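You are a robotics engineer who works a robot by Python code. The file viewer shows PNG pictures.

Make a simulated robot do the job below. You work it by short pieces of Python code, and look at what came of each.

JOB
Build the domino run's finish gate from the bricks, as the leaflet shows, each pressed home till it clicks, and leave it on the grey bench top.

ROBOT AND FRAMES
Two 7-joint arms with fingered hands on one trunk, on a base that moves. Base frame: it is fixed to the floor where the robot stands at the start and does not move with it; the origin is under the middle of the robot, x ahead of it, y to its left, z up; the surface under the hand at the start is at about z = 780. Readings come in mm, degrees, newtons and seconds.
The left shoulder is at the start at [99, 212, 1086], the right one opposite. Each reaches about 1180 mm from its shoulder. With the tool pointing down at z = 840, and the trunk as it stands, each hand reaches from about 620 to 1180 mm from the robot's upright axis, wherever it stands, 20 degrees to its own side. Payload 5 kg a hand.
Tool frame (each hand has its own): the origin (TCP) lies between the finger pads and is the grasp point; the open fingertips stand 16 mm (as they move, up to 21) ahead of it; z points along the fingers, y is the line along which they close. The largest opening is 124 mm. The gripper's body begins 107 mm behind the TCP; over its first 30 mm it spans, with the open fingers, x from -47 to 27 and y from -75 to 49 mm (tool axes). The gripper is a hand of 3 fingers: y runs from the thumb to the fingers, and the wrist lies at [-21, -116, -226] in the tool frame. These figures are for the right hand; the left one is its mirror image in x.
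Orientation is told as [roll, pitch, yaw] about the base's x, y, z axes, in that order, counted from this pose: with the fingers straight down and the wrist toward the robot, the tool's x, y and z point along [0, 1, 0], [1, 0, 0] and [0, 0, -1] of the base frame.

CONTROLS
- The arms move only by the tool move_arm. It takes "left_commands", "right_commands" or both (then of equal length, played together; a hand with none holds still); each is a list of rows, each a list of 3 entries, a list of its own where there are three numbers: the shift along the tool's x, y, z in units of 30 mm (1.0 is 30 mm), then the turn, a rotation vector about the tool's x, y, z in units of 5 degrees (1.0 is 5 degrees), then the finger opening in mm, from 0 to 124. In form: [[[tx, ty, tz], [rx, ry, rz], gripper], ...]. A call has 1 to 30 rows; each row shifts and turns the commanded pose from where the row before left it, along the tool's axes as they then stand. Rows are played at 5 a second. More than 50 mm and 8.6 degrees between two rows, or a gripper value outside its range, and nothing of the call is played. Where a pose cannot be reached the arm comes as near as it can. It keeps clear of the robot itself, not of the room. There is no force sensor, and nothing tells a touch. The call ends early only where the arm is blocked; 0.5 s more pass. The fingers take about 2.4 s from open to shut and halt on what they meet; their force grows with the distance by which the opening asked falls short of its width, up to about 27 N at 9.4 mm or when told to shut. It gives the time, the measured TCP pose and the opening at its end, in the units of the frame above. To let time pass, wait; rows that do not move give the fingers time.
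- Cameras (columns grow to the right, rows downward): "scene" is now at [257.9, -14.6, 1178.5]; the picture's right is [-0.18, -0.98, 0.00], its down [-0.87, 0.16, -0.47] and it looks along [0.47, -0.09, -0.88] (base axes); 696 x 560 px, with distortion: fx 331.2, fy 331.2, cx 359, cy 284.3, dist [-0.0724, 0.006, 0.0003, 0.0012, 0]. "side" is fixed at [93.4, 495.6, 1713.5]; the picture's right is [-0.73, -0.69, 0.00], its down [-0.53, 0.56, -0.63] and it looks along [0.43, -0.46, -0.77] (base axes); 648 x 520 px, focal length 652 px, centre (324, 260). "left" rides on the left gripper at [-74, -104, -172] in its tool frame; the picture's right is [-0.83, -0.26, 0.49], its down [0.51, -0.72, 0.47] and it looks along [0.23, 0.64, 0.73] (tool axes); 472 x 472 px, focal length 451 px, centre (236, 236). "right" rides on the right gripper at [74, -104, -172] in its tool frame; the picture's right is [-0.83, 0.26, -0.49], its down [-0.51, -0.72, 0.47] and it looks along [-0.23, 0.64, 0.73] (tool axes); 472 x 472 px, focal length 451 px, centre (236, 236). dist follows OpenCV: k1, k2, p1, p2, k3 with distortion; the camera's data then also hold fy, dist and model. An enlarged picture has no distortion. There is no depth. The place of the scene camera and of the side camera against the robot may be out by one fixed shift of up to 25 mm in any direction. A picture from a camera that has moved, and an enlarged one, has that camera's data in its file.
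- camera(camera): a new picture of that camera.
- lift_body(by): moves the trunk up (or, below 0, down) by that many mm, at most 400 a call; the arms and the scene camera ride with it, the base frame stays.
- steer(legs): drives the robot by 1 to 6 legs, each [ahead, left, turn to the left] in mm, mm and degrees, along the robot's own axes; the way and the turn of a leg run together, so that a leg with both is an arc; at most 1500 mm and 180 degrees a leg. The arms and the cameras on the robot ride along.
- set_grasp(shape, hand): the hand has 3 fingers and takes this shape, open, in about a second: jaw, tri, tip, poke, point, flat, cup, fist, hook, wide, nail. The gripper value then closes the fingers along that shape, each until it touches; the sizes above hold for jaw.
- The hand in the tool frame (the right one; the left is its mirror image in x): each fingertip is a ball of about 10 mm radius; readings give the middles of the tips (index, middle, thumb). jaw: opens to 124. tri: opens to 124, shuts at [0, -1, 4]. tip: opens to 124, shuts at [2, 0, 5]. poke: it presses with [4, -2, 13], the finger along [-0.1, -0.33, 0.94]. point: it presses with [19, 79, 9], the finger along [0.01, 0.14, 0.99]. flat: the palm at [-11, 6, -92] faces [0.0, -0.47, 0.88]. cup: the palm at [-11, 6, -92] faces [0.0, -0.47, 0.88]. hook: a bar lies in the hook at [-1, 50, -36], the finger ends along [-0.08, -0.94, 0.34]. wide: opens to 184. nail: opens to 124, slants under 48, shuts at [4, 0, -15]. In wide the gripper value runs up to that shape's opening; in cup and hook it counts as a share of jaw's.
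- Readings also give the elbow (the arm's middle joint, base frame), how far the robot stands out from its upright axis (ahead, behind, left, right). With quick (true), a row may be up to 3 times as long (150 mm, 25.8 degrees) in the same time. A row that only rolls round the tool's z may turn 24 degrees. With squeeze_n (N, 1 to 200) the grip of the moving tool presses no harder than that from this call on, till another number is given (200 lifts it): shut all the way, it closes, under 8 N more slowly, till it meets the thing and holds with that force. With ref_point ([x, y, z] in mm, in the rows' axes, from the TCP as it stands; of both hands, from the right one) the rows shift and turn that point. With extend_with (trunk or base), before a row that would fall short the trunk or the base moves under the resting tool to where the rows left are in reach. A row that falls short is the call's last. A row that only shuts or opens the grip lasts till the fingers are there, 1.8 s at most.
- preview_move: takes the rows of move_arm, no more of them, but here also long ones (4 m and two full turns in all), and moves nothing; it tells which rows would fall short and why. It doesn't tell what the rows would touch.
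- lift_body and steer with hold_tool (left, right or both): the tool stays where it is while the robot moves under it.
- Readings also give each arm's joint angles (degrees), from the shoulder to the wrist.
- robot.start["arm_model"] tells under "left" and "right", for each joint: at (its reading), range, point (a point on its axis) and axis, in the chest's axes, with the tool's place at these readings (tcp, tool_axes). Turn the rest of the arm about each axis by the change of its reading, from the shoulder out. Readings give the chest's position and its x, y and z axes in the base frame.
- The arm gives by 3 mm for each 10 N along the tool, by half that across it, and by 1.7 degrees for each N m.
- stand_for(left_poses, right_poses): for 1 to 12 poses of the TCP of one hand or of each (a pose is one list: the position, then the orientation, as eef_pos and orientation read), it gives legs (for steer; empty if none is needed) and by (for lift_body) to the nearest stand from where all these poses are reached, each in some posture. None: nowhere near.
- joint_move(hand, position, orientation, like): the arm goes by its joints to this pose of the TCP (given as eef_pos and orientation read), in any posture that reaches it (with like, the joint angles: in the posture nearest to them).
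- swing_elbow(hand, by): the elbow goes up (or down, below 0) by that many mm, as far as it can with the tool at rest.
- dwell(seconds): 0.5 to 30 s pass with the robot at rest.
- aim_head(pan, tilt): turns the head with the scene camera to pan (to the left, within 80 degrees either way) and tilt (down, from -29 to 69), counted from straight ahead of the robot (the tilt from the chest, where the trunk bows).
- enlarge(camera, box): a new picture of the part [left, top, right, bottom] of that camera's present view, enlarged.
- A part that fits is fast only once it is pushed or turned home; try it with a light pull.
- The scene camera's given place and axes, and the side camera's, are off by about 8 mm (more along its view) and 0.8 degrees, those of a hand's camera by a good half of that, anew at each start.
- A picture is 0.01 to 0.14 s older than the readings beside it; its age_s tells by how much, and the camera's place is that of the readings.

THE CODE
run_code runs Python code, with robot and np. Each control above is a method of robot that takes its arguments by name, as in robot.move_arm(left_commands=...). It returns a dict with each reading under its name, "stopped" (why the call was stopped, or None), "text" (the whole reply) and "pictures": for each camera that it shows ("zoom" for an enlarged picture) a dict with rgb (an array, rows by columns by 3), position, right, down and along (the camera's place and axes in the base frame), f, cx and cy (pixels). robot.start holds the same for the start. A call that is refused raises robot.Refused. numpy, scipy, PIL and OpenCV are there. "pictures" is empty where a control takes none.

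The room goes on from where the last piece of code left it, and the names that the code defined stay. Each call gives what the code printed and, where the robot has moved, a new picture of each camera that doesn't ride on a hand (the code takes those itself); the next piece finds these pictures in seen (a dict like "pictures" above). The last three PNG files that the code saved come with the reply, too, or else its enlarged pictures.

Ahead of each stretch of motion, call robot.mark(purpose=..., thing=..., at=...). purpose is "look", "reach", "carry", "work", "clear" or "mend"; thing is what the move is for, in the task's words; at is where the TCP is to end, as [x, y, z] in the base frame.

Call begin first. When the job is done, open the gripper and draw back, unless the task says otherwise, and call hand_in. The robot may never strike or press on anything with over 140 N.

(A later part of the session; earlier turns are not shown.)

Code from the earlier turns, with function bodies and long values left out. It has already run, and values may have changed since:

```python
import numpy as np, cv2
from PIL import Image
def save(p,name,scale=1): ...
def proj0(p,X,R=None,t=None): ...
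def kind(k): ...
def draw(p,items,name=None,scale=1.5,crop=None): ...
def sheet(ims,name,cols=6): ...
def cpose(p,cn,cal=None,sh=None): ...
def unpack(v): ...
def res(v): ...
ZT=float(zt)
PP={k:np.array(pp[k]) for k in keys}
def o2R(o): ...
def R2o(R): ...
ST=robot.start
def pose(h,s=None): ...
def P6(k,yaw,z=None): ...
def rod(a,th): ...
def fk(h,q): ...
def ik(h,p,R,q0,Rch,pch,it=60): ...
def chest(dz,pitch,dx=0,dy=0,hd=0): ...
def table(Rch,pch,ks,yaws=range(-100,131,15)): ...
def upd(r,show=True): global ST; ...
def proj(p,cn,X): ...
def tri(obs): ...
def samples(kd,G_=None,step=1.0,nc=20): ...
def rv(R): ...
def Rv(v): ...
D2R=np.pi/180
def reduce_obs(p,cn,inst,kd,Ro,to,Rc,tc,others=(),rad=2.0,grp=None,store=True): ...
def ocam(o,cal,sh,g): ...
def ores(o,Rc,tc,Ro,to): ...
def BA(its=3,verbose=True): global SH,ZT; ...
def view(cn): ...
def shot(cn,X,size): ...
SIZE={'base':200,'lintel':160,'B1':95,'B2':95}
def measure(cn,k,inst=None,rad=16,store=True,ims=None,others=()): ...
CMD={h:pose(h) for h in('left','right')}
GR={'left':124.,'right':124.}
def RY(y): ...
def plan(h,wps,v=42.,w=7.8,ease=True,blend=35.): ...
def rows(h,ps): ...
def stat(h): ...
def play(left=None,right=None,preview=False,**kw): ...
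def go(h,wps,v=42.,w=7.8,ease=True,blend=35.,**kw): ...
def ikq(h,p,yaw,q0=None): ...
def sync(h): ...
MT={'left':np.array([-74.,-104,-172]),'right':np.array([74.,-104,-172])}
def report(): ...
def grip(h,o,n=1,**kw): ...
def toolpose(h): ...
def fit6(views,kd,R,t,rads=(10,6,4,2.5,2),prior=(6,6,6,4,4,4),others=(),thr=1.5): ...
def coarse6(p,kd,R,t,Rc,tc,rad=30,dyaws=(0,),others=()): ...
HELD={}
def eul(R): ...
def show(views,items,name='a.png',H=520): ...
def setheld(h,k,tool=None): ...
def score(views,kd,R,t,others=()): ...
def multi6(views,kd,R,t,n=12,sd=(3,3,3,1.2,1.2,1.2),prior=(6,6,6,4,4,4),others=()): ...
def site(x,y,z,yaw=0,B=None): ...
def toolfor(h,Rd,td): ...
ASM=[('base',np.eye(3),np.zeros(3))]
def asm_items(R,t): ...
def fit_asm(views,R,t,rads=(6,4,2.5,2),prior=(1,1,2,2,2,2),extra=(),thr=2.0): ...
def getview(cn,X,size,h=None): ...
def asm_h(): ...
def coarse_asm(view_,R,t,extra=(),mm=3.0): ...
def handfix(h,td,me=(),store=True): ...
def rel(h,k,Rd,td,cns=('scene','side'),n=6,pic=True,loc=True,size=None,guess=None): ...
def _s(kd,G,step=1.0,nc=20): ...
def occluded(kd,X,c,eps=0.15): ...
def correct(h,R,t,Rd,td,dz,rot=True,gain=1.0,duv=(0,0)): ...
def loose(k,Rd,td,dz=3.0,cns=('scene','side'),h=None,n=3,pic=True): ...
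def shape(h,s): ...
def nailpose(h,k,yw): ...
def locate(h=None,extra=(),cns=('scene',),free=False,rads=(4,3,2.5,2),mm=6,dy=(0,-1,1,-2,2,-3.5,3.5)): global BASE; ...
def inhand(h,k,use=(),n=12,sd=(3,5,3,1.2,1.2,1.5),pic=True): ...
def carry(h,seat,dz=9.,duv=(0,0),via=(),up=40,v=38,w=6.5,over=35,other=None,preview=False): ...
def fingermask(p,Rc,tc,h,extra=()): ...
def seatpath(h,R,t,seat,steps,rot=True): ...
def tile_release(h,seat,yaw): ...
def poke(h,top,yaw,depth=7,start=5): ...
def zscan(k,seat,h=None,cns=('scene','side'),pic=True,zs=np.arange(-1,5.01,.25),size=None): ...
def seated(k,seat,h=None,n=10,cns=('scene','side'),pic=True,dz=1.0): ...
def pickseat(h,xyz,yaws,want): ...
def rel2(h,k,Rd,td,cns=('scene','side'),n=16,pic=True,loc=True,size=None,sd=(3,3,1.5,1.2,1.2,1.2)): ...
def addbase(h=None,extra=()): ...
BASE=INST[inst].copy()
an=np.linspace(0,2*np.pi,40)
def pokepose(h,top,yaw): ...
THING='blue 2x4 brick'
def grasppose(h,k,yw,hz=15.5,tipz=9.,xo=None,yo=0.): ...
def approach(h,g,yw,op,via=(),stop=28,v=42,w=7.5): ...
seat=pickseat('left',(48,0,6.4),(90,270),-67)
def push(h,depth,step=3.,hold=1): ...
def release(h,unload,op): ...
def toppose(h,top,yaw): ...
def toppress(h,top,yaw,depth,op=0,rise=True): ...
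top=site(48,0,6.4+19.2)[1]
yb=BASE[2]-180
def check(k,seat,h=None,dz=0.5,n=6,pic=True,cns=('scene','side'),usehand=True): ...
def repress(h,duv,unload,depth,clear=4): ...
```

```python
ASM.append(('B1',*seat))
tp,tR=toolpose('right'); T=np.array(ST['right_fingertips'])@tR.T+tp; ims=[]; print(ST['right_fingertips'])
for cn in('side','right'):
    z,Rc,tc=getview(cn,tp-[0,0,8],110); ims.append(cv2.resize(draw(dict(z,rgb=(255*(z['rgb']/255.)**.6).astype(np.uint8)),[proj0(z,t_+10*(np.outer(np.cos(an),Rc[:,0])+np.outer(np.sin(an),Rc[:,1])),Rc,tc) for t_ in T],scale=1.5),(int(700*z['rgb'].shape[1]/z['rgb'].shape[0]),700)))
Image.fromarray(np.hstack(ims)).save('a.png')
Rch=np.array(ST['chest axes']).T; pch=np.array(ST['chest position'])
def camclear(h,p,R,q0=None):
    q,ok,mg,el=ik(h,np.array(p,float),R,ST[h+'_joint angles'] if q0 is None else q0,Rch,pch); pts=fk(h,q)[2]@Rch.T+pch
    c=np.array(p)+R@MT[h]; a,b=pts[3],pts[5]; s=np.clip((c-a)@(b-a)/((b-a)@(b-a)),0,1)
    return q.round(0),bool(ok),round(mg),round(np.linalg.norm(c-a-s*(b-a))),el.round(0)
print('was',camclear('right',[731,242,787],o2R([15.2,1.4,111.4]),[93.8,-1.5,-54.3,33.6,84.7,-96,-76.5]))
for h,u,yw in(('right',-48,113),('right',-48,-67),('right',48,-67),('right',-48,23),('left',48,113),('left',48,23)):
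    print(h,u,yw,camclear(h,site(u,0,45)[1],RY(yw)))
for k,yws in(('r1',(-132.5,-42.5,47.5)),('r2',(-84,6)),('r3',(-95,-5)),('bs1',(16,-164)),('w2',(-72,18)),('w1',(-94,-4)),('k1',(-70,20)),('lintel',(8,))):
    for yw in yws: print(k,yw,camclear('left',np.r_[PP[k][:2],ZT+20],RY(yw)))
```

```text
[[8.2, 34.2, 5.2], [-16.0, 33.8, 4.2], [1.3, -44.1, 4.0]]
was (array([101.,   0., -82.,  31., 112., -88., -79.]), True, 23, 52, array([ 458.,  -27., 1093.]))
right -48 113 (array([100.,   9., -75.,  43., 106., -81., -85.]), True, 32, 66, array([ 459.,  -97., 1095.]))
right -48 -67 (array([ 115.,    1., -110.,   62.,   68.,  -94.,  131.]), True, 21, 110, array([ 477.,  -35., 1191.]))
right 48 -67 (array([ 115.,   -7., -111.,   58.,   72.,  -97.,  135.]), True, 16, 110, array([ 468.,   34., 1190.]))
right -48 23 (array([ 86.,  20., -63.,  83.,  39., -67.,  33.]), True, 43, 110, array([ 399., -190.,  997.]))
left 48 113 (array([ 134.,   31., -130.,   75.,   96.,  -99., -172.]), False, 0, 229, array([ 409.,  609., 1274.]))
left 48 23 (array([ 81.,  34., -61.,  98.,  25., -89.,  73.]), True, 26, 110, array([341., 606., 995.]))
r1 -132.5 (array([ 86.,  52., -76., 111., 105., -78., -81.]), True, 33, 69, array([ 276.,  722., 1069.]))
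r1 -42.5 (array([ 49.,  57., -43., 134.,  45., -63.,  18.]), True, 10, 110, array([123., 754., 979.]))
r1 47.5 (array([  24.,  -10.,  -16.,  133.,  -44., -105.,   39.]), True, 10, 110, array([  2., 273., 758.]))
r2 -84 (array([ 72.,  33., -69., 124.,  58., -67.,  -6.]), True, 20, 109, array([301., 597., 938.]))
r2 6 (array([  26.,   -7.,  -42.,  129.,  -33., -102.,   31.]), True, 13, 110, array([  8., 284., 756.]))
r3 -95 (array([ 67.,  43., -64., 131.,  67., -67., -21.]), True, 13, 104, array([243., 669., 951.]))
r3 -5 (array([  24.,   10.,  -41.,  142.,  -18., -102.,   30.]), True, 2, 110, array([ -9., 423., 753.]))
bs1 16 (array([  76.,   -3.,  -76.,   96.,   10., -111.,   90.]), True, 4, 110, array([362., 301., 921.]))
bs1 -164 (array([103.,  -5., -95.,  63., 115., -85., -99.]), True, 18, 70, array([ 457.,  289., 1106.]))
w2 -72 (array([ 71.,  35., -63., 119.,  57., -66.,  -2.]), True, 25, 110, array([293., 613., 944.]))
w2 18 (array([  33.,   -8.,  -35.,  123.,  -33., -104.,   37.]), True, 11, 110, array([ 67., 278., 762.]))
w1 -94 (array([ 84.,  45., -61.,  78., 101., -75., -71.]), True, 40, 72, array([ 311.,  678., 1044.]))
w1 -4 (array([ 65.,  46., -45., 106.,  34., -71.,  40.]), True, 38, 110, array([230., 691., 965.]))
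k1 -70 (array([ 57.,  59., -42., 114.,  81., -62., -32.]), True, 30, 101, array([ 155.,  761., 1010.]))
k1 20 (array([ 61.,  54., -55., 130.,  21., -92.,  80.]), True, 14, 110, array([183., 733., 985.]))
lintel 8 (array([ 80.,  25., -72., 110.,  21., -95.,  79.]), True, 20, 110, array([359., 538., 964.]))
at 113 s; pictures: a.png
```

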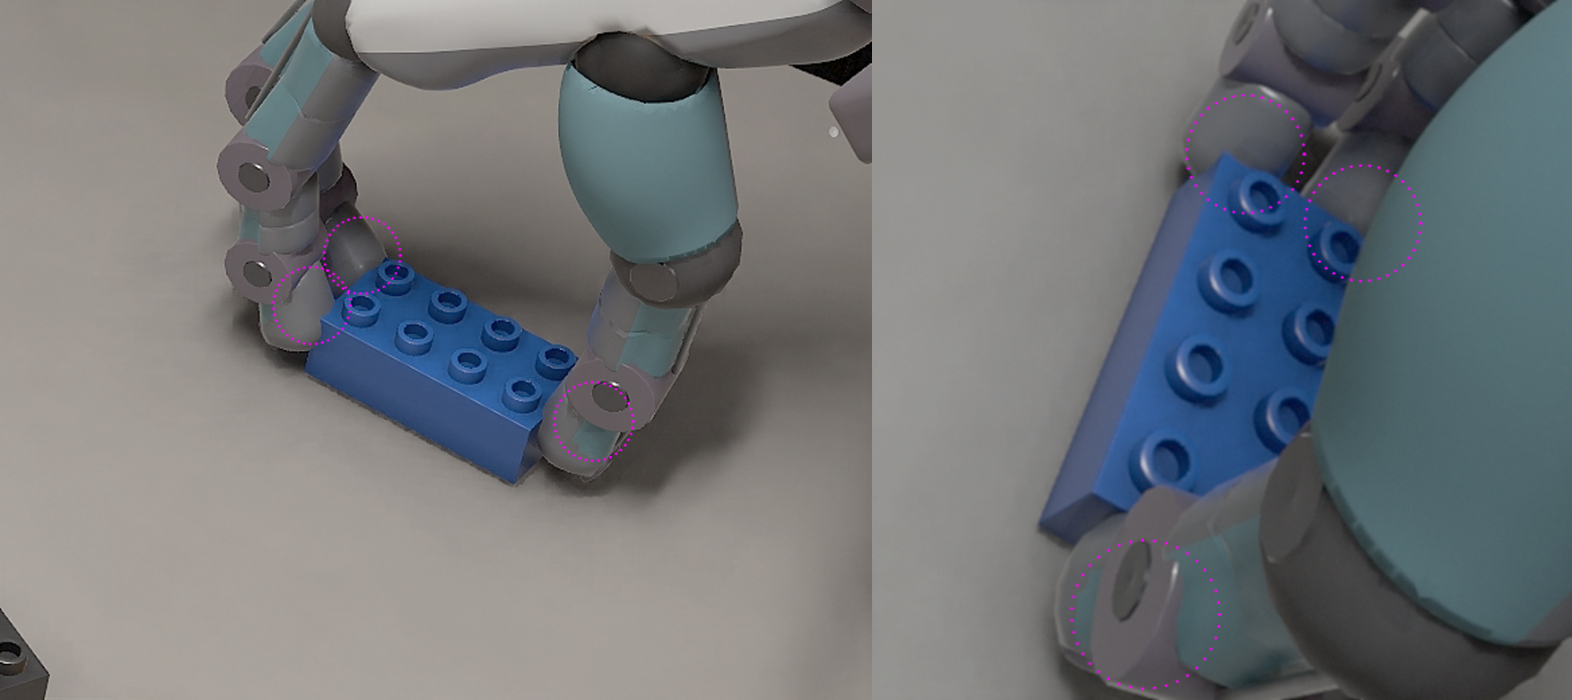

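```python
def liftoff(h,unload,up=25,end=None):
    p0,R0c=CMD[h]; n=int(np.ceil(unload/7)); g=GR[h]
    return [(p0+[0,0,unload*(i+1)/n],R0c,g) for i in range(n)]+[(p0+[0,0,unload+d],R0c,g) for d in(5,up*.55,up)]
robot.mark(purpose='clear',thing=THING,at=(CMD['left'][0]+[-10,0,60]).round(1).tolist())
play(left=liftoff('left',21,40))
e,er=check('B1',seat,'left',pic=False,dz=0.2)
shape('left','tri'); print(ST['left_fingertips'])
ywL=PP['r1'][2]-90; gL=grasppose('left','r1',ywL,hz=13.5,tipz=4.8,xo=0)
psl=approach('left',gL,ywL,46,v=26,stop=24)
seat=pickseat('right',(-48,0,6.4),(90,270),23)
via=[([560,-330,865],None,None),([600,-80,865],15,None),([700,130,865],21,None)]
save(np.zeros((8,8,3),np.uint8),'a.png')
print(carry('right',seat,dz=7.5,via=via,over=25,v=44,other=psl,preview=True))
```

```text
left t=114.8 pos [737.8 304.5 862.5] ori [-0.4, 0.1, -67.3] err [-0.45 -2.49  2.15] [-0.06  0.41 -0.23] w 0.2 tips [[-5.9, 4.6, 3.7], [14.5, 0.7, 3.1], [2.2, -7.7, 1.8]]
base [762.47 255.18 112.88] moved [-0.04 -0.09 -0.04] fr [0.86]
handcam fr [0.82] tool [738.14 305.99 860.37] [ -0.24   0.17 -67.3 ] vs cmd [-0.11 -1.    0.02] [ 0.06  0.29 -0.22] corr [-0.4   0.27  0.99]
SEAT B1 off [-0.08 -0.05 -0.02] rot [-0.08  0.04 -0.  ] fr [0.83, 0.94, 0.87]
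[[-12.2, 63.7, 6.4], [12.0, 65.4, 7.6], [-0.2, -68.7, 3.2]]
to [781.74 213.66 812.12] [-0.81 -0.16 23.58] 25 rows
every row is in reach
left fingertips at the last pose, as now bent (base frame): [[486.0, 246.0, 816.0], [504.0, 264.0, 815.0], [397.0, 345.0, 820.0]]
right fingertips at the last pose, as now bent (base frame): [[810.0, 234.0, 807.0], [819.0, 213.0, 809.0], [742.0, 195.0, 808.0]]
at 116 s; pictures: scene, side, a.png
```

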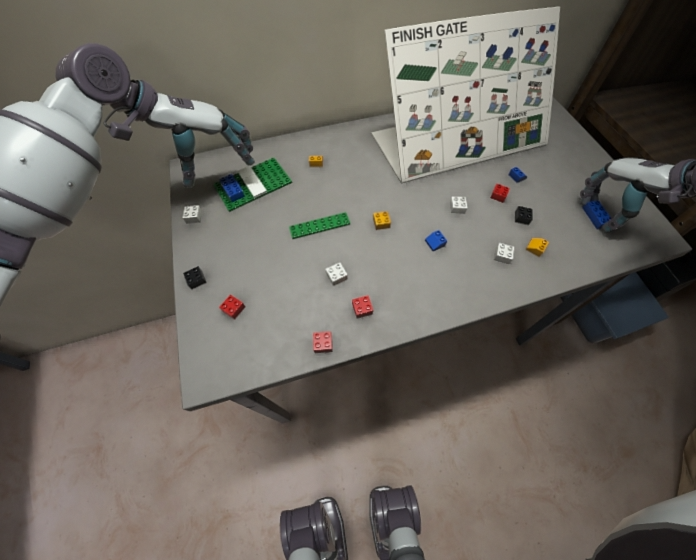

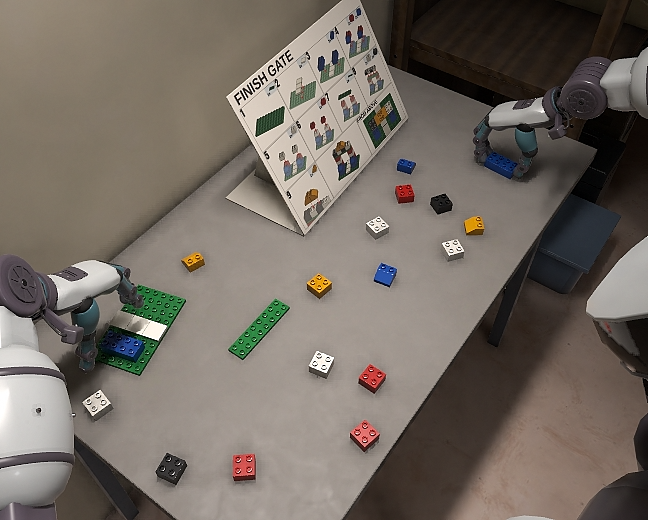

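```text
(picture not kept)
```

```python
carry('right',seat,dz=7.5,via=via,over=25,v=44,other=psl)
R,t=rel('right','B2',*seat,n=6)
measure('left','r1',rad=40);
```

```text
to [781.74 213.66 812.12] [-0.81 -0.16 23.58] 25 rows
left t=121.0 pos [446.5 298.8 822.6] ori [0.2, 0.1, -42.7] err [-0.8 -0.2  1.9] [ 0.21 -0.06 -0.14] w 46.8 tips [[-12.0, 32.4, 4.3], [12.4, 33.1, 4.5], [0.4, -34.7, 2.8]]
right t=121.0 pos [781.8 213.6 812.6] ori [-0.9, -0.1, 23.5] err [ 0.06 -0.06  0.48] [-0.1   0.02 -0.08] w 52.7 tips [[8.0, 33.9, 5.6], [-14.4, 34.3, 4.2], [1.1, -43.8, 4.5]]
base [762.5  255.17 112.86] moved [ 0.03 -0.01 -0.02] fr [0.83]
handcam fr [0.84] tool [783.13 211.65 812.24] [-0.99 -0.17 23.59] vs cmd [ 1.39 -2.01  0.12] [-0.16 -0.08  0.  ] corr [ 0.74 -0.79  0.44]
OFF (u,v,z) [-2.32  0.52  7.68] rot [-0.12  0.68 -0.59] in tool [-1.83 -2.71 19.78] fr [0.68, 0.61, 0.86] sd [0.12 0.05 0.14]
left r1 score 5.6 d [-0.67  0.23  0.23] dz -0.7 e 0.37 fr 0.82
at 121 s; pictures: scene, side, a.png
```

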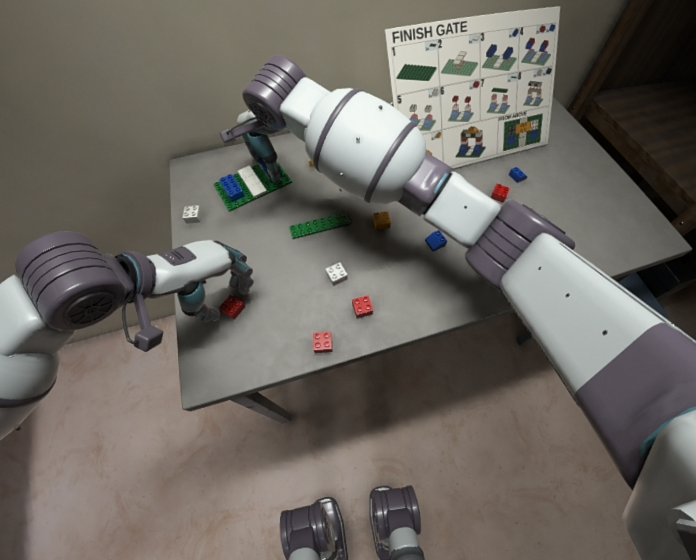

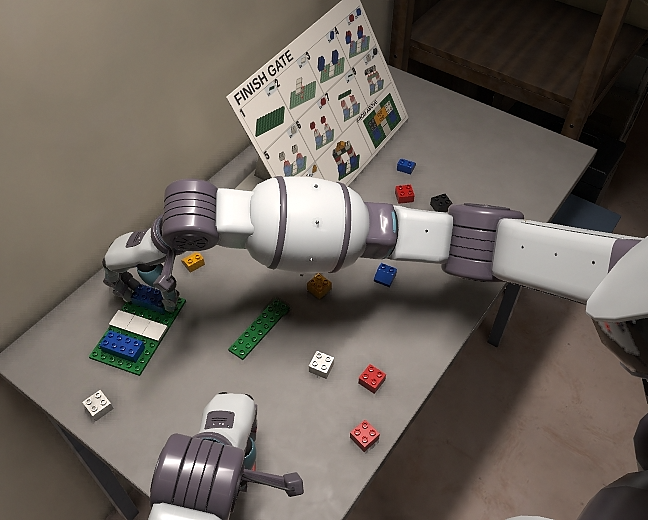

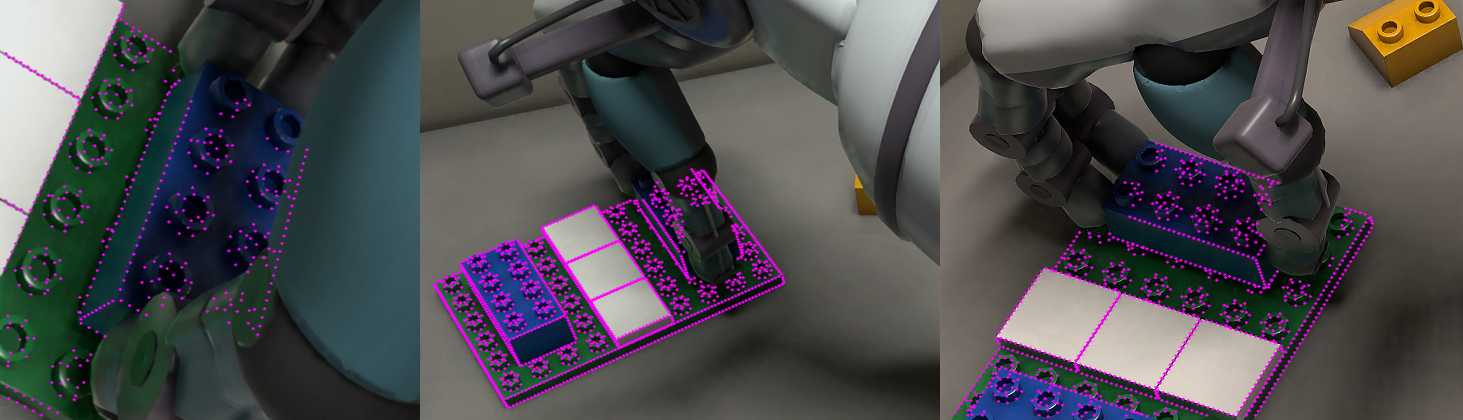

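```python
def _fm(p,Rc,tc,h,extra=()):
    tp,tR=toolpose(h); m=np.ones(p['rgb'].shape[:2],np.uint8); T=np.array(ST[h+'_fingertips']); sh=ST[h+'_shape']
    for j,t in enumerate(T):
        if t[2]<-35: continue
        if j==2: ch=[(t,11.5),(t+[0,-10,-20],12.5),(np.array([0,min(t[1]-20,-38),-55]),14),(np.array([0,-48,-100]),21)]
        else: ch=[(t,10.5),(t+[0,7,-22],10.5),(np.array([t[0],max(t[1]+18,35),-62]),11),(np.array([t[0],35,-100]),12)]
        for (a,ra),(b,rb) in zip(ch,ch[1:]):
            for s in np.linspace(0,1,8):
                X=tp+tR@(a+s*(b-a)); dep=(X-tc)@Rc[:,2]
                if dep<40: continue
                uv=proj0(p,X,Rc,tc)[0]
                if abs(uv).max()<5000: cv2.circle(m,(int(uv[0]),int(uv[1])),int((ra+s*(rb-ra))*p['f']/dep),0,-1)
    return m>0
def touch(h,R,t,seat,rot=True,steps=((0,0,6),(0,0,5),(0,0,4.3),(0,0,3.4),(0,0,2.6)),other=None):
    ps=seatpath(h,R,t,seat,steps,rot=rot); robot.mark(purpose='carry',thing=THING,at=ps[-1][0].round(1).tolist()); kw={h:ps}
    if other: kw['left' if h=='right' else 'right']=other
    play(**kw)
touch('right',R,t,seat)
R,t=rel('right','B2',*seat,n=5)
```

```text
right t=122.1 pos [781.9 214.9 809.6] ori [-0.2, -0.1, 24.0] err [ 0.48 -0.92  2.54] [-0.04 -0.08 -0.17] w 52.7 tips [[8.0, 33.9, 5.6], [-14.4, 34.3, 4.2], [1.1, -43.8, 4.5]]
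base [762.41 255.55 112.68] moved [-0.09  0.38 -0.18] fr [0.84]
handcam fr [0.79] tool [782.47 214.26 808.  ] [-0.35 -0.1  24.03] vs cmd [ 1.06 -1.56  0.94] [-0.17 -0.14 -0.14] corr [ 0.02  0.19 -2.18]
OFF (u,v,z) [0.1  0.2  3.76] rot [0.04 0.27 0.  ] in tool [-1.88 -2.88 19.45] fr [0.62, 0.65, 0.86] sd [0.12 0.05 0.14]
at 122 s; pictures: scene, side, a.png
```

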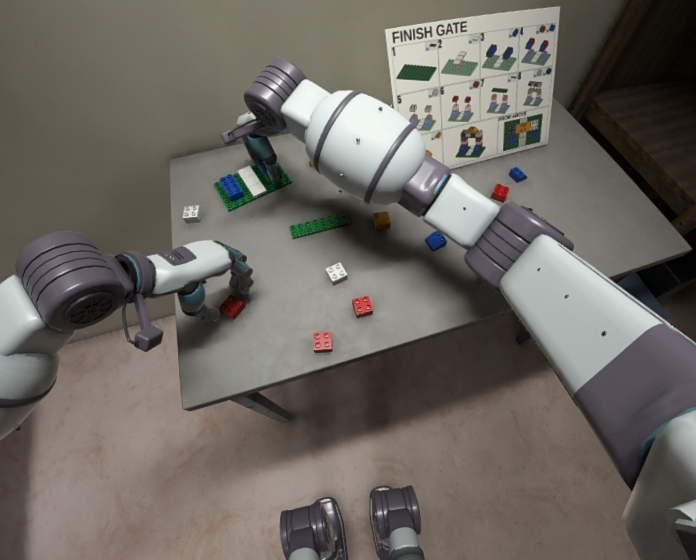

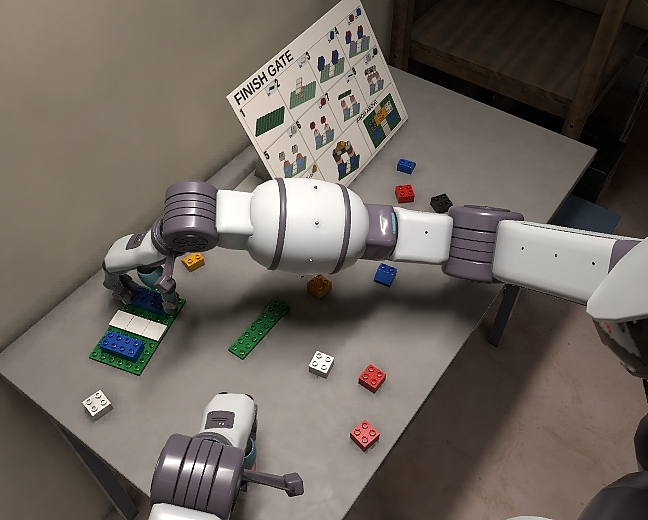

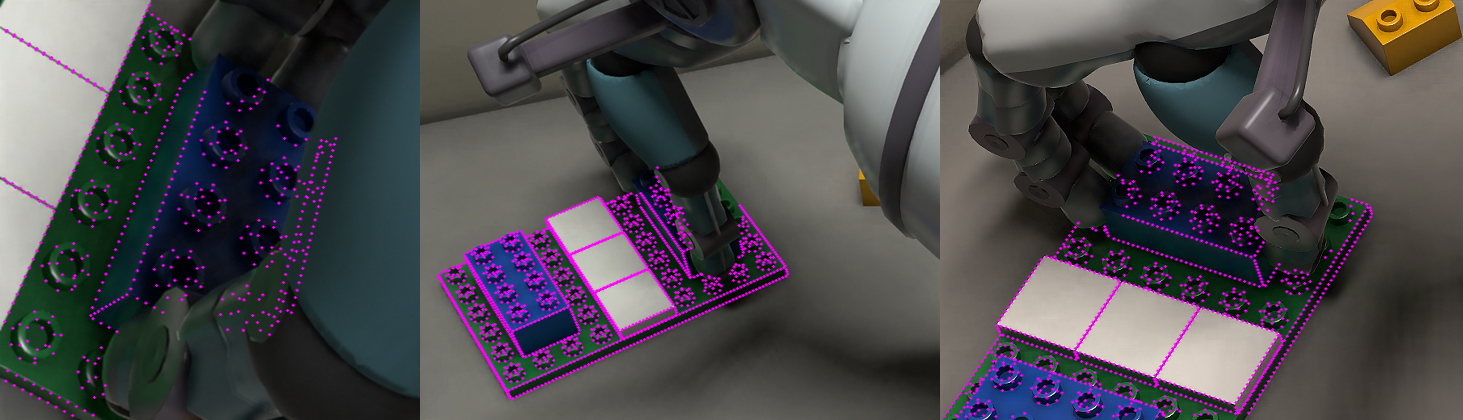

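```python
push('right',14,step=3.5,hold=0)
R,t=rel('right','B2',*seat,n=5,pic=False)
release('right',13,70)
e,er=check('B2',seat,'right',dz=1.8)
```

```text
right t=123.4 pos [781.7 215.1 805.9] ori [-0.2, -0.4, 24.1] err [ 0.28 -0.72 12.84] [ 0.09 -0.35 -0.07] w 53.6 tips [[7.3, 33.4, 4.9], [-15.1, 33.0, 4.0], [1.1, -43.8, 4.5]]
base [762.27 255.64 112.67] moved [-0.14  0.09 -0.01] fr [0.85]
handcam fr [0.8] tool [782.46 214.86 805.22] [-0.27 -0.46 24.17] vs cmd [ 1.04 -0.96 12.16] [ 0.04 -0.43 -0.01] corr [-0.76 -1.11 -0.43]
OFF (u,v,z) [0.21 0.42 2.27] rot [-0.25  2.01 -0.01] in tool [-2.21 -3.54 18.13] fr [0.61, 0.61, 0.85] sd [0.14 0.05 0.16]
right t=125.1 pos [781.1 216.2 806. ] ori [-0.2, -0.1, 24.1] err [-0.32  0.38 -0.06] [-0.04 -0.08 -0.07] w 70.9 tips [[7.0, 44.1, 4.8], [-15.6, 45.5, 5.1], [-0.1, -47.0, 3.8]]
base [762.05 254.21 112.83] moved [-0.22 -1.43  0.16] fr [0.84]
handcam fr [0.76] tool [782.18 213.56 805.73] [-0.28 -0.09 24.1 ] vs cmd [ 0.76 -2.26 -0.33] [-0.11 -0.1  -0.08] corr [ 0.03 -0.76 -0.38]
SEAT B2 off [0.31 0.69 2.43] rot [-0.18  1.97 -0.09] fr [0.61, 0.84, 0.53]
at 125 s; pictures: scene, side, a.png
```

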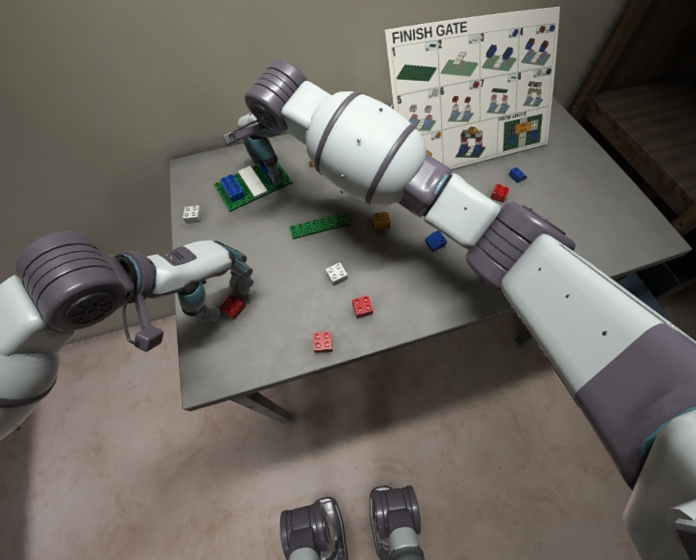

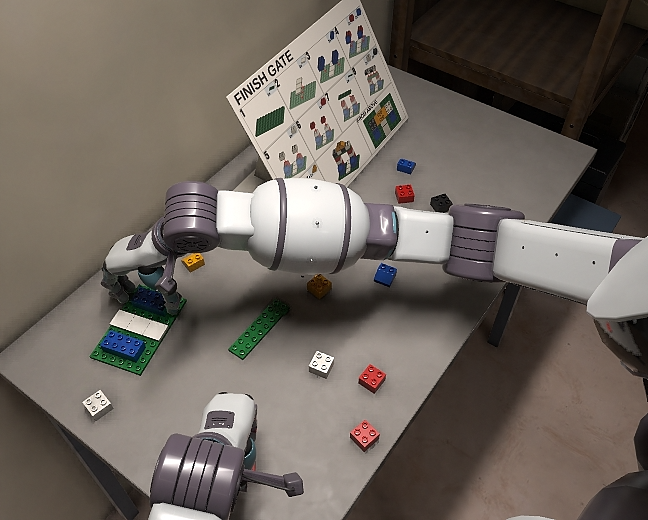

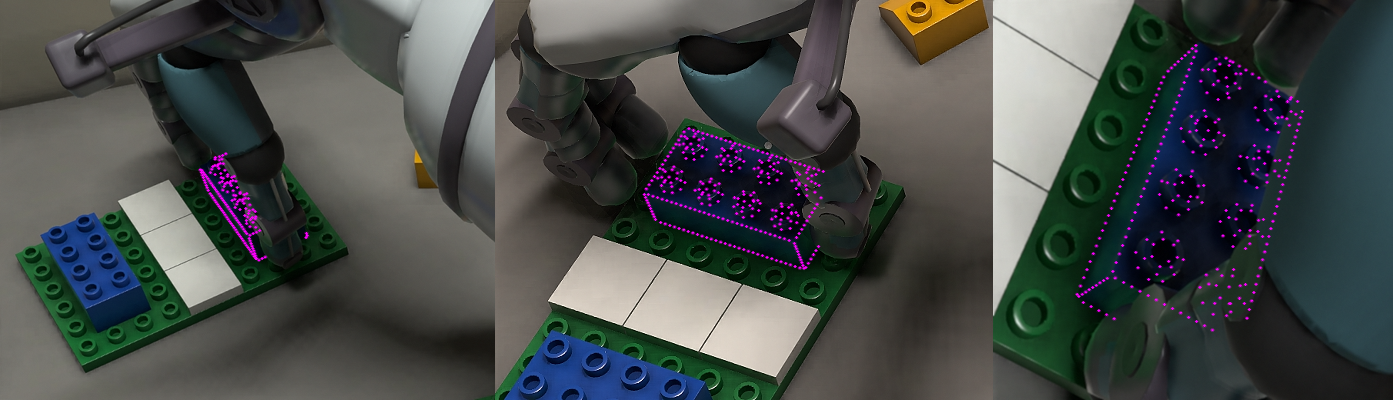

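```python
BIAS={'left':np.array([0.2,-0.4,0]),'right':np.array([1.0,-1.0,0])}
def toppose(h,top,yaw): return top+[0,0,4.15+10.5+4.0]-RY(yaw)@np.array([3.0 if h=='left' else -3.0,0,0])-BIAS[h]
toppress('right',site(-49,0,25.6)[1],BASE[2]-90,21)
e,er=check('B2',seat,'right',dz=0.4)
```

```text
right t=130.6 pos [780.4 215.5 822.6] ori [0.2, -0.9, 22.9] err [ 1.5   2.69 20.95] [ 0.53 -0.75  0.07] w 0.0 tips [[9.6, 0.9, 1.5], [-14.6, 3.2, 3.2], [-2.8, -2.1, 0.9]]
base [762.37 254.34 113.04] moved [0.32 0.13 0.2 ] fr [0.85]
handcam fr [0.85] tool [780.43 213.29 822.43] [ 0.13 -0.7  22.89] vs cmd [ 1.53  0.48 20.78] [ 0.39 -0.6   0.06] corr [-0.35 -0.01 -0.47]
SEAT B2 off [ 0.1  -0.06  0.32] rot [-0.14 -0.22 -0.07] fr [0.74, 0.82, 0.78]
at 131 s; pictures: scene, side, a.png
```

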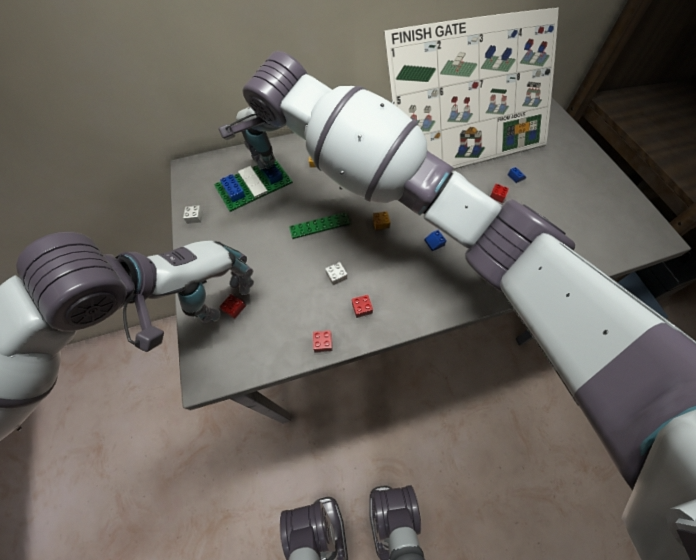

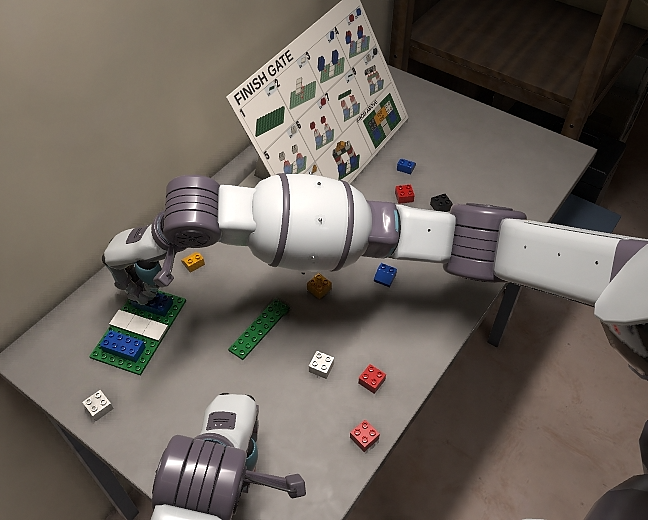

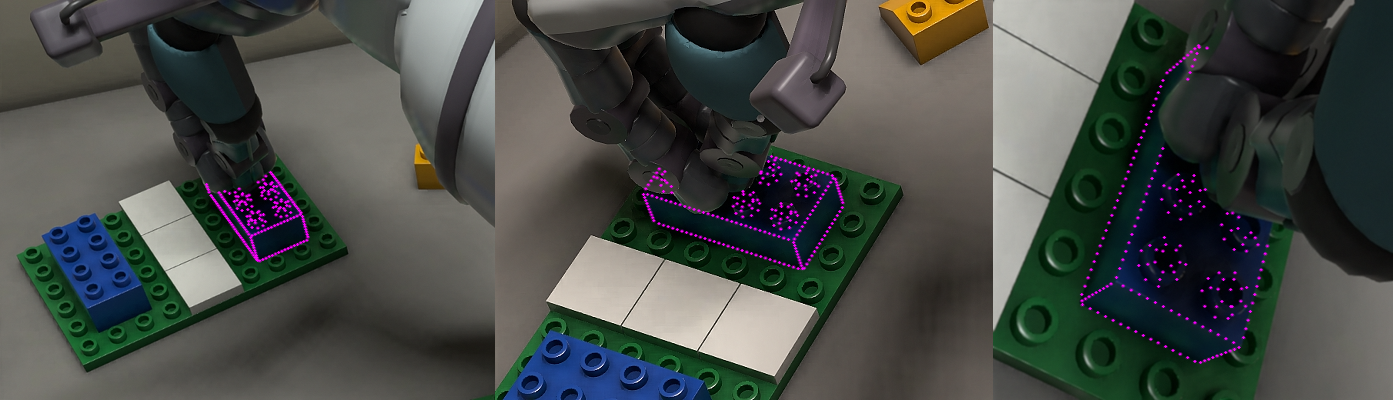

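```python
robot.mark(purpose='clear',thing=THING,at=(CMD['right'][0]+[0,0,60]).round(1).tolist())
gL=grasppose('left','r1',ywL,hz=13.0,tipz=4.2,xo=0)
psr=liftoff('right',21,40)
play(right=psr,left=[(gL+[0,0,d],RY(ywL),46) for d in(22,16,9,4,1,0)])
e,er=check('B2',seat,'right',dz=0.2)
```

```text
left t=132.4 pos [447.  298.6 796.7] ori [0.2, 0.1, -42.7] err [-0.3 -0.4  1.1] [ 0.21 -0.06 -0.14] w 46.8 tips [[-12.0, 32.4, 4.3], [12.4, 33.1, 4.5], [0.4, -34.7, 2.8]]
right t=132.4 pos [780.4 211.9 865.4] ori [-0.1, 0.0, 22.8] err [ 1.5  -0.91  2.75] [-0.09 -0.04 -0.03] w 0.0 tips [[8.2, 2.6, 3.1], [-16.2, 4.2, 4.0], [-3.9, -2.4, 1.1]]
base [764.38 252.4  113.18] moved [ 2.01 -1.94  0.14] fr [0.84]
handcam fr [0.85] tool [781.19 211.28 863.84] [-0.16  0.08 22.84] vs cmd [ 2.29 -1.53  1.19] [-0.18  0.01  0.  ] corr [ 0.27 -1.14  0.71]
SEAT B2 off [-0.09 -0.17 -0.11] rot [-0.01  0.04  0.06] fr [0.9, 0.9, 0.83]
at 132 s; pictures: scene, side, a.png
```

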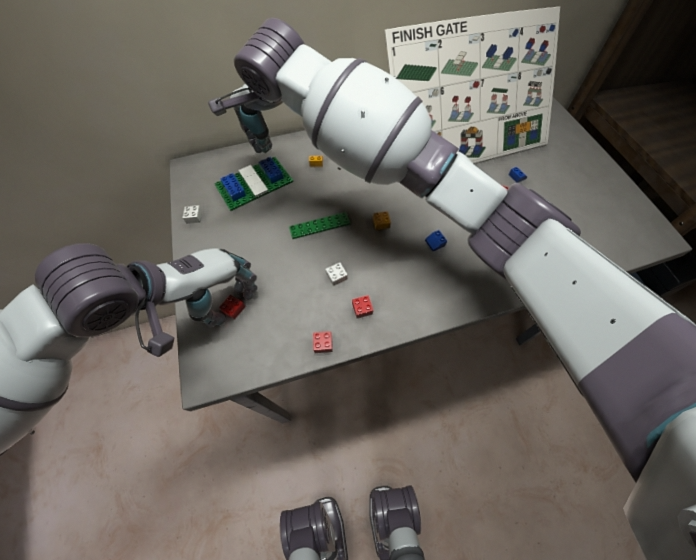

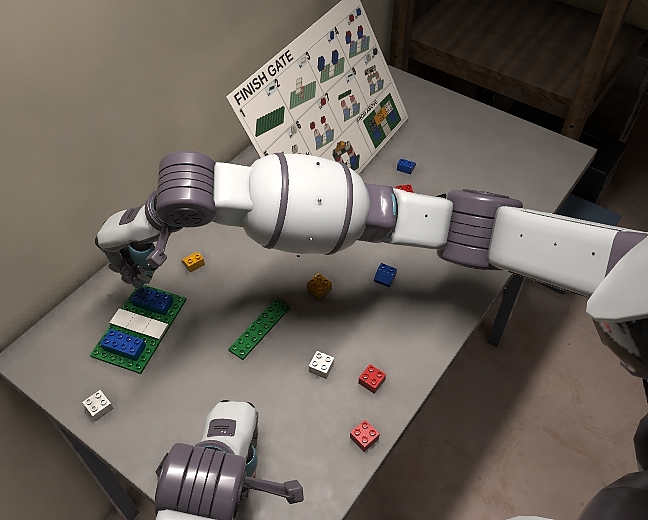

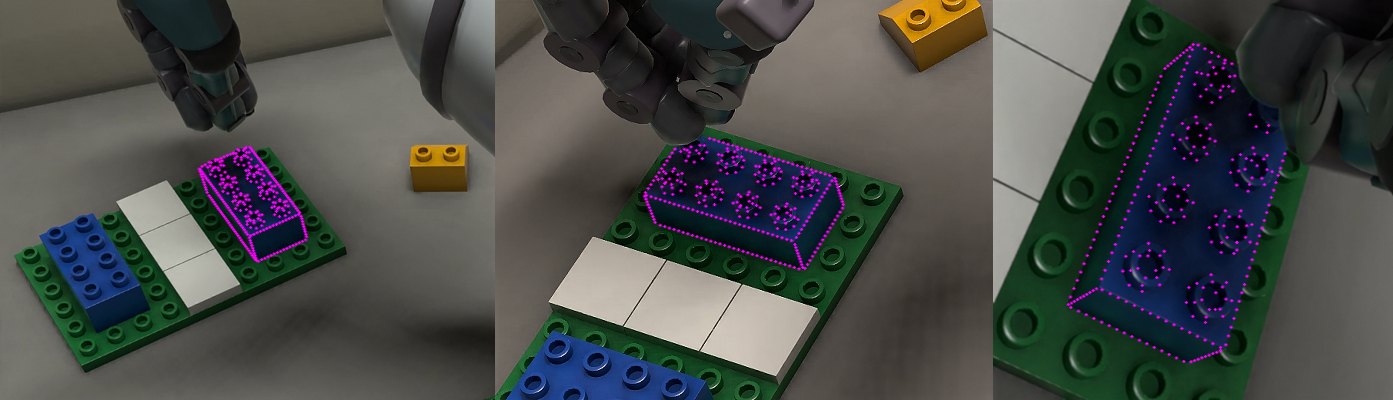

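```python
ASM.append(('B2',*seat))
THING='red 2x2 brick'
robot.mark(purpose='reach',thing=THING,at=gL.round(1).tolist())
setheld('left','r1',CMD['left']); grip('left',0)
inhand('left','r1',n=4,sd=(1,1,1,1,1,1),pic=False)
robot.mark(purpose='reach',thing='blue slope',at=[*PP['bs2'][:2].round(1),795])
shape('right','tip'); print(ST['right_fingertips'])
ywR=PP['bs2'][2]-270; gR=grasppose('right','bs2',ywR,hz=12.5,tipz=4.5,xo=0)
psr=approach('right',gR,ywR,46,via=[([660,60,885],22,90),([610,-150,885],20,46)],stop=26,v=44)
seat=pickseat('left',(48,-16,25.6),(0,90,180,270),-67)
carry('left',seat,dz=7.5,up=50,over=25,v=30,other=psr)
R,t=rel('left','r1',*seat,n=5)
```

```text
left t=133.7 pos [447.  298.6 796.6] ori [0.2, 0.1, -42.7] err [-0.3 -0.4  1. ] [ 0.21 -0.06 -0.14] w 26.8 tips [[-12.3, 21.3, 4.9], [12.2, 21.5, 3.9], [-0.1, -25.6, 2.7]]
held r1 [447.59 297.93 777.11] [ 0.71 -0.65 47.7 ] in tool [ 0.12 -0.31 18.13] {'sd': array([0.19, 0.21, 0.14, 0.23, 0.08, 0.32]), 'fr': [0.74], 's': array([4.86])}
[[0.3, 65.6, 4.6], [-12.9, -5.9, -53.7], [-1.2, -62.6, 5.4]]
to [760.26 302.7  829.63] [ -0.44  -0.53 -67.25] 19 rows
left t=139.0 pos [760.7 301.5 829.7] ori [-0.5, -0.2, -67.3] err [ 0.44 -1.2   0.07] [ 0.28  0.19 -0.05] w 25.0 tips [[-12.3, 21.3, 4.9], [12.0, 20.7, 5.1], [-0.1, -25.6, 2.7]]
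right t=139.0 pos [ 679.9 -372.7  822.1] ori [0.0, 0.0, 18.9] err [-0.26 -0.05  0.7 ] [0.   0.   0.11] w 44.1 tips [[-0.2, 33.8, 5.8], [-13.1, -4.3, -56.8], [0.2, -33.8, 4.5]]
base [764.12 252.38 113.19] moved [-0.26 -0.02  0.01] fr [0.85]
handcam fr [0.86] tool [760.51 301.91 829.32] [ -0.37  -0.27 -67.26] vs cmd [ 0.24 -0.79 -0.31] [ 0.27  0.04 -0.01] corr [-0.51  1.1  -0.58]
OFF (u,v,z) [-0.62 -0.06  7.36] rot [ 0.53 -0.11 -0.3 ] in tool [-0.01 -0.51 17.96] fr [0.76, 0.85, 0.91] sd [0.06 0.07 0.09]
at 139 s; pictures: scene, side, a.png
```

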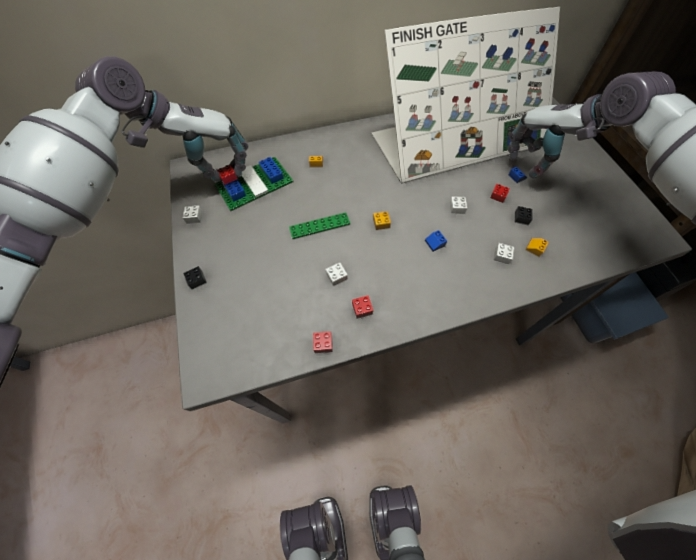

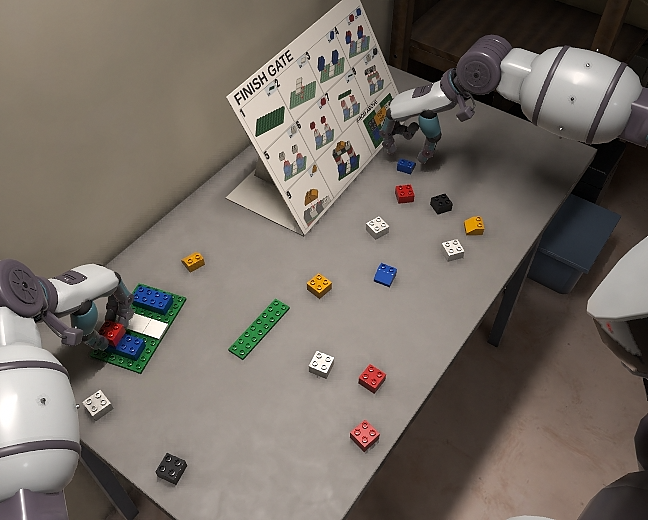

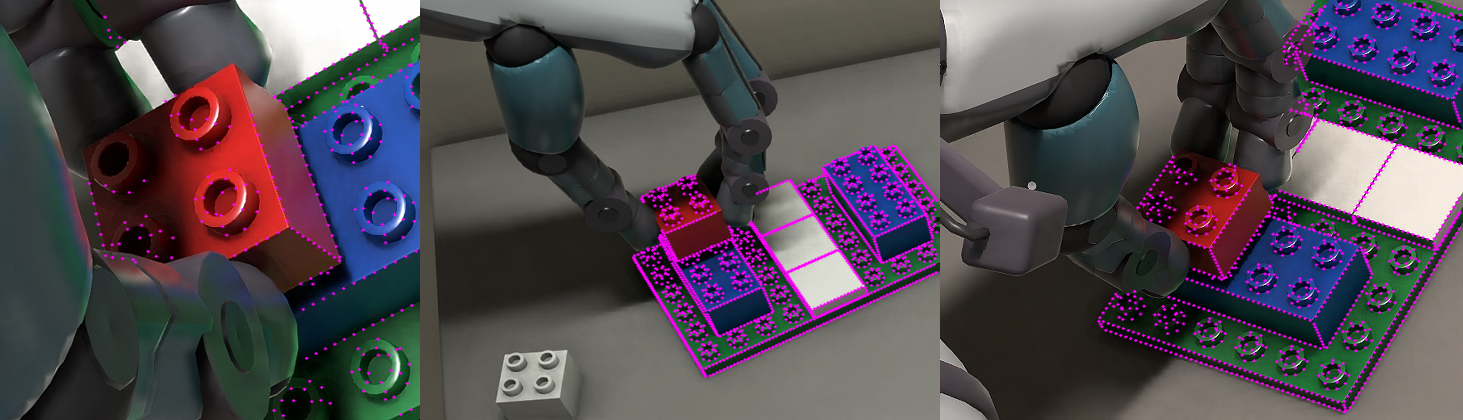

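```python
def off(R,t,seat):
    RB_,tB=site(0,0,0); return RB_.T@(t-tB)-seat[1],rv(RB_.T@R@seat[0].T)/D2R
def entered(R,t,seat):
    e,er=off(R,t,seat); return np.hypot(*e[:2])<0.42 and abs(er[2])<0.8 and e[2]<3.95
e,er=off(R,t,seat); d=0.3*e[:2]
touch('left',R,t,seat,steps=[(*d,z) for z in(6,5,4.3,3.4,2.6)])
R,t=rel('left','r1',*seat,n=4,pic=False)
if entered(R,t,seat):
    push('left',13,step=3.3)
    R,t=rel('left','r1',*seat,n=8)
```

```text
left t=140.4 pos [759.8 300.4 826.4] ori [0.0, -0.6, -67.3] err [-0.09 -2.65  1.53] [ 0.    0.1  -0.34] w 25.0 tips [[-12.3, 21.3, 4.9], [12.0, 20.7, 5.1], [-0.1, -25.6, 2.7]]
base [763.87 251.9  112.92] moved [-0.25 -0.48 -0.27] fr [0.86]
handcam fr [0.84] tool [760.12 301.94 825.22] [ -0.06  -0.54 -67.25] vs cmd [ 0.23 -1.11  0.34] [ 0.04  0.18 -0.3 ] corr [ 0.26  0.96 -0.22]
OFF (u,v,z) [ 0.05 -0.    3.46] rot [ 0.17  0.03 -0.01] in tool [-0.02 -0.67 17.76] fr [0.77, 0.8, 0.91] sd [0.07 0.08 0.09]
left t=141.7 pos [759.2 300.7 821.9] ori [0.1, -0.7, -67.3] err [-0.69 -2.35 10.03] [-0.05 -0.03 -0.34] w 25.1 tips [[-12.3, 21.3, 4.9], [11.9, 20.9, 4.7], [-0.1, -25.6, 2.7]]
base [764.07 251.98 112.93] moved [0.2  0.08 0.01] fr [0.86]
handcam fr [0.84] tool [760.33 301.95 820.97] [  0.19  -0.67 -67.24] vs cmd [ 0.44 -1.1   9.1 ] [ 0.01 -0.1  -0.28] corr [-0.35  0.75  1.82]
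OFF (u,v,z) [-0.19 -0.13 -0.24] rot [-0.1   0.03  0.01] in tool [ 0.06 -0.53 17.2 ] fr [0.77, 0.8, 0.89] sd [0.07 0.07 0.1 ]
at 142 s; pictures: scene, side, a.png
```

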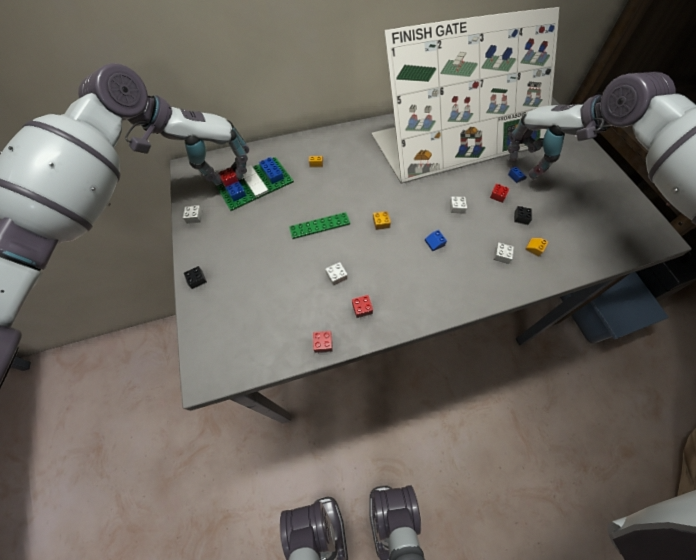

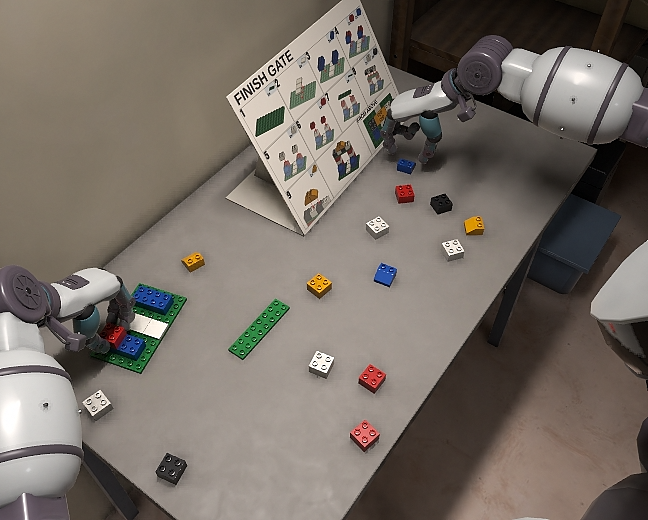

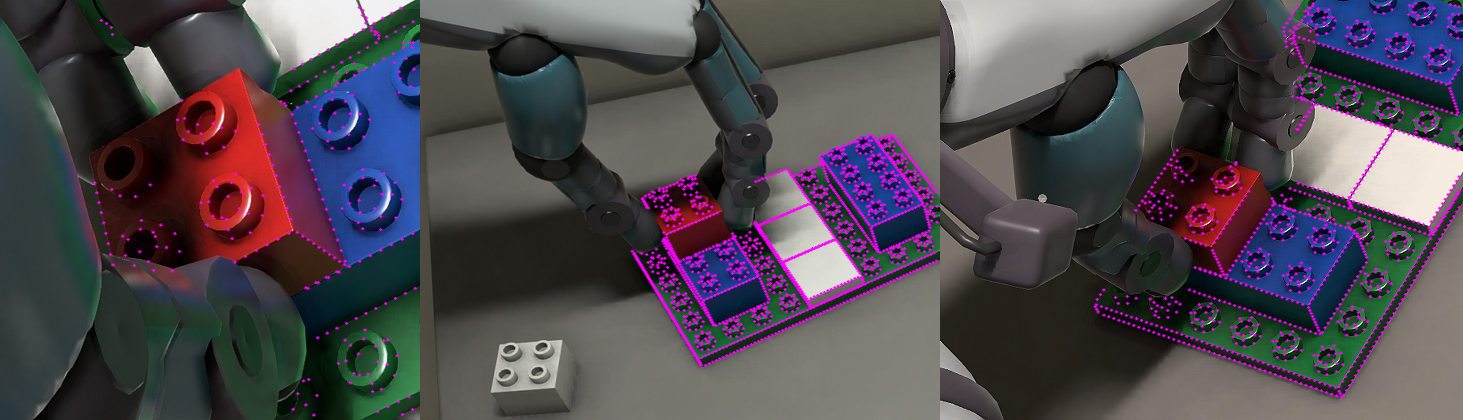

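```python
ASM.append(('r1',*seat))
p0,R0c=CMD['left']; robot.mark(purpose='work',thing=THING,at=(p0+[0,0,12.5]).round(1).tolist())
play(left=[(p0+[0,0,d],R0c,0) for d in(5,9,11,12.5)])
RB_,tB=site(0,0,0); V=[getview(cn,tB+[0,0,20],200,'left') for cn in('scene','side')]
best=None
for tilt in(0,-1):
  for dz in(0,1.5,2.5):
    Ra,ta,fr=fit_asm(V,Rv(RB_@[0,tilt*D2R,0])@RB_,tB+[0,0,dz],prior=(2,2,2,3,3,3),rads=(5,4,3,2))
    if best is None or sum(fr)>sum(best[2]): best=(Ra,ta,fr)
Ra,ta,fr=best; print('plate lift',RB_.T@(ta-tB),rv(RB_.T@Ra)/D2R,fr)
its=asm_items(Ra,ta)
for j in(4,6):
    kd,R,t=its[j]; R2,t2,info=multi6(V,kd,R,t,n=3,others=its[:j]+its[j+1:],sd=(.5,.5,.5,.3,.3,.7)); print(ASM[j][0],Ra.T@(t2-t),info['fr'])
show(V,[],H=400)
```

```text
left t=142.9 pos [758.7 301.2 825. ] ori [-0.1, -0.5, -67.3] err [-1.19 -1.85  0.63] [ 0.06  0.24 -0.34] w 24.7 tips [[-12.3, 21.3, 4.9], [11.9, 21.2, 5.4], [-1.1, -24.6, 3.3]]
plate lift [0.51 0.39 1.53] [-0.7  -0.05  0.5 ] [0.82, 0.91]
B1 [-0.03 -0.1   0.19] [0.82, 0.96]
r1 [-0.11 -0.03  0.05] [0.84, 0.95]
at 143 s; pictures: scene, side, a.png
```

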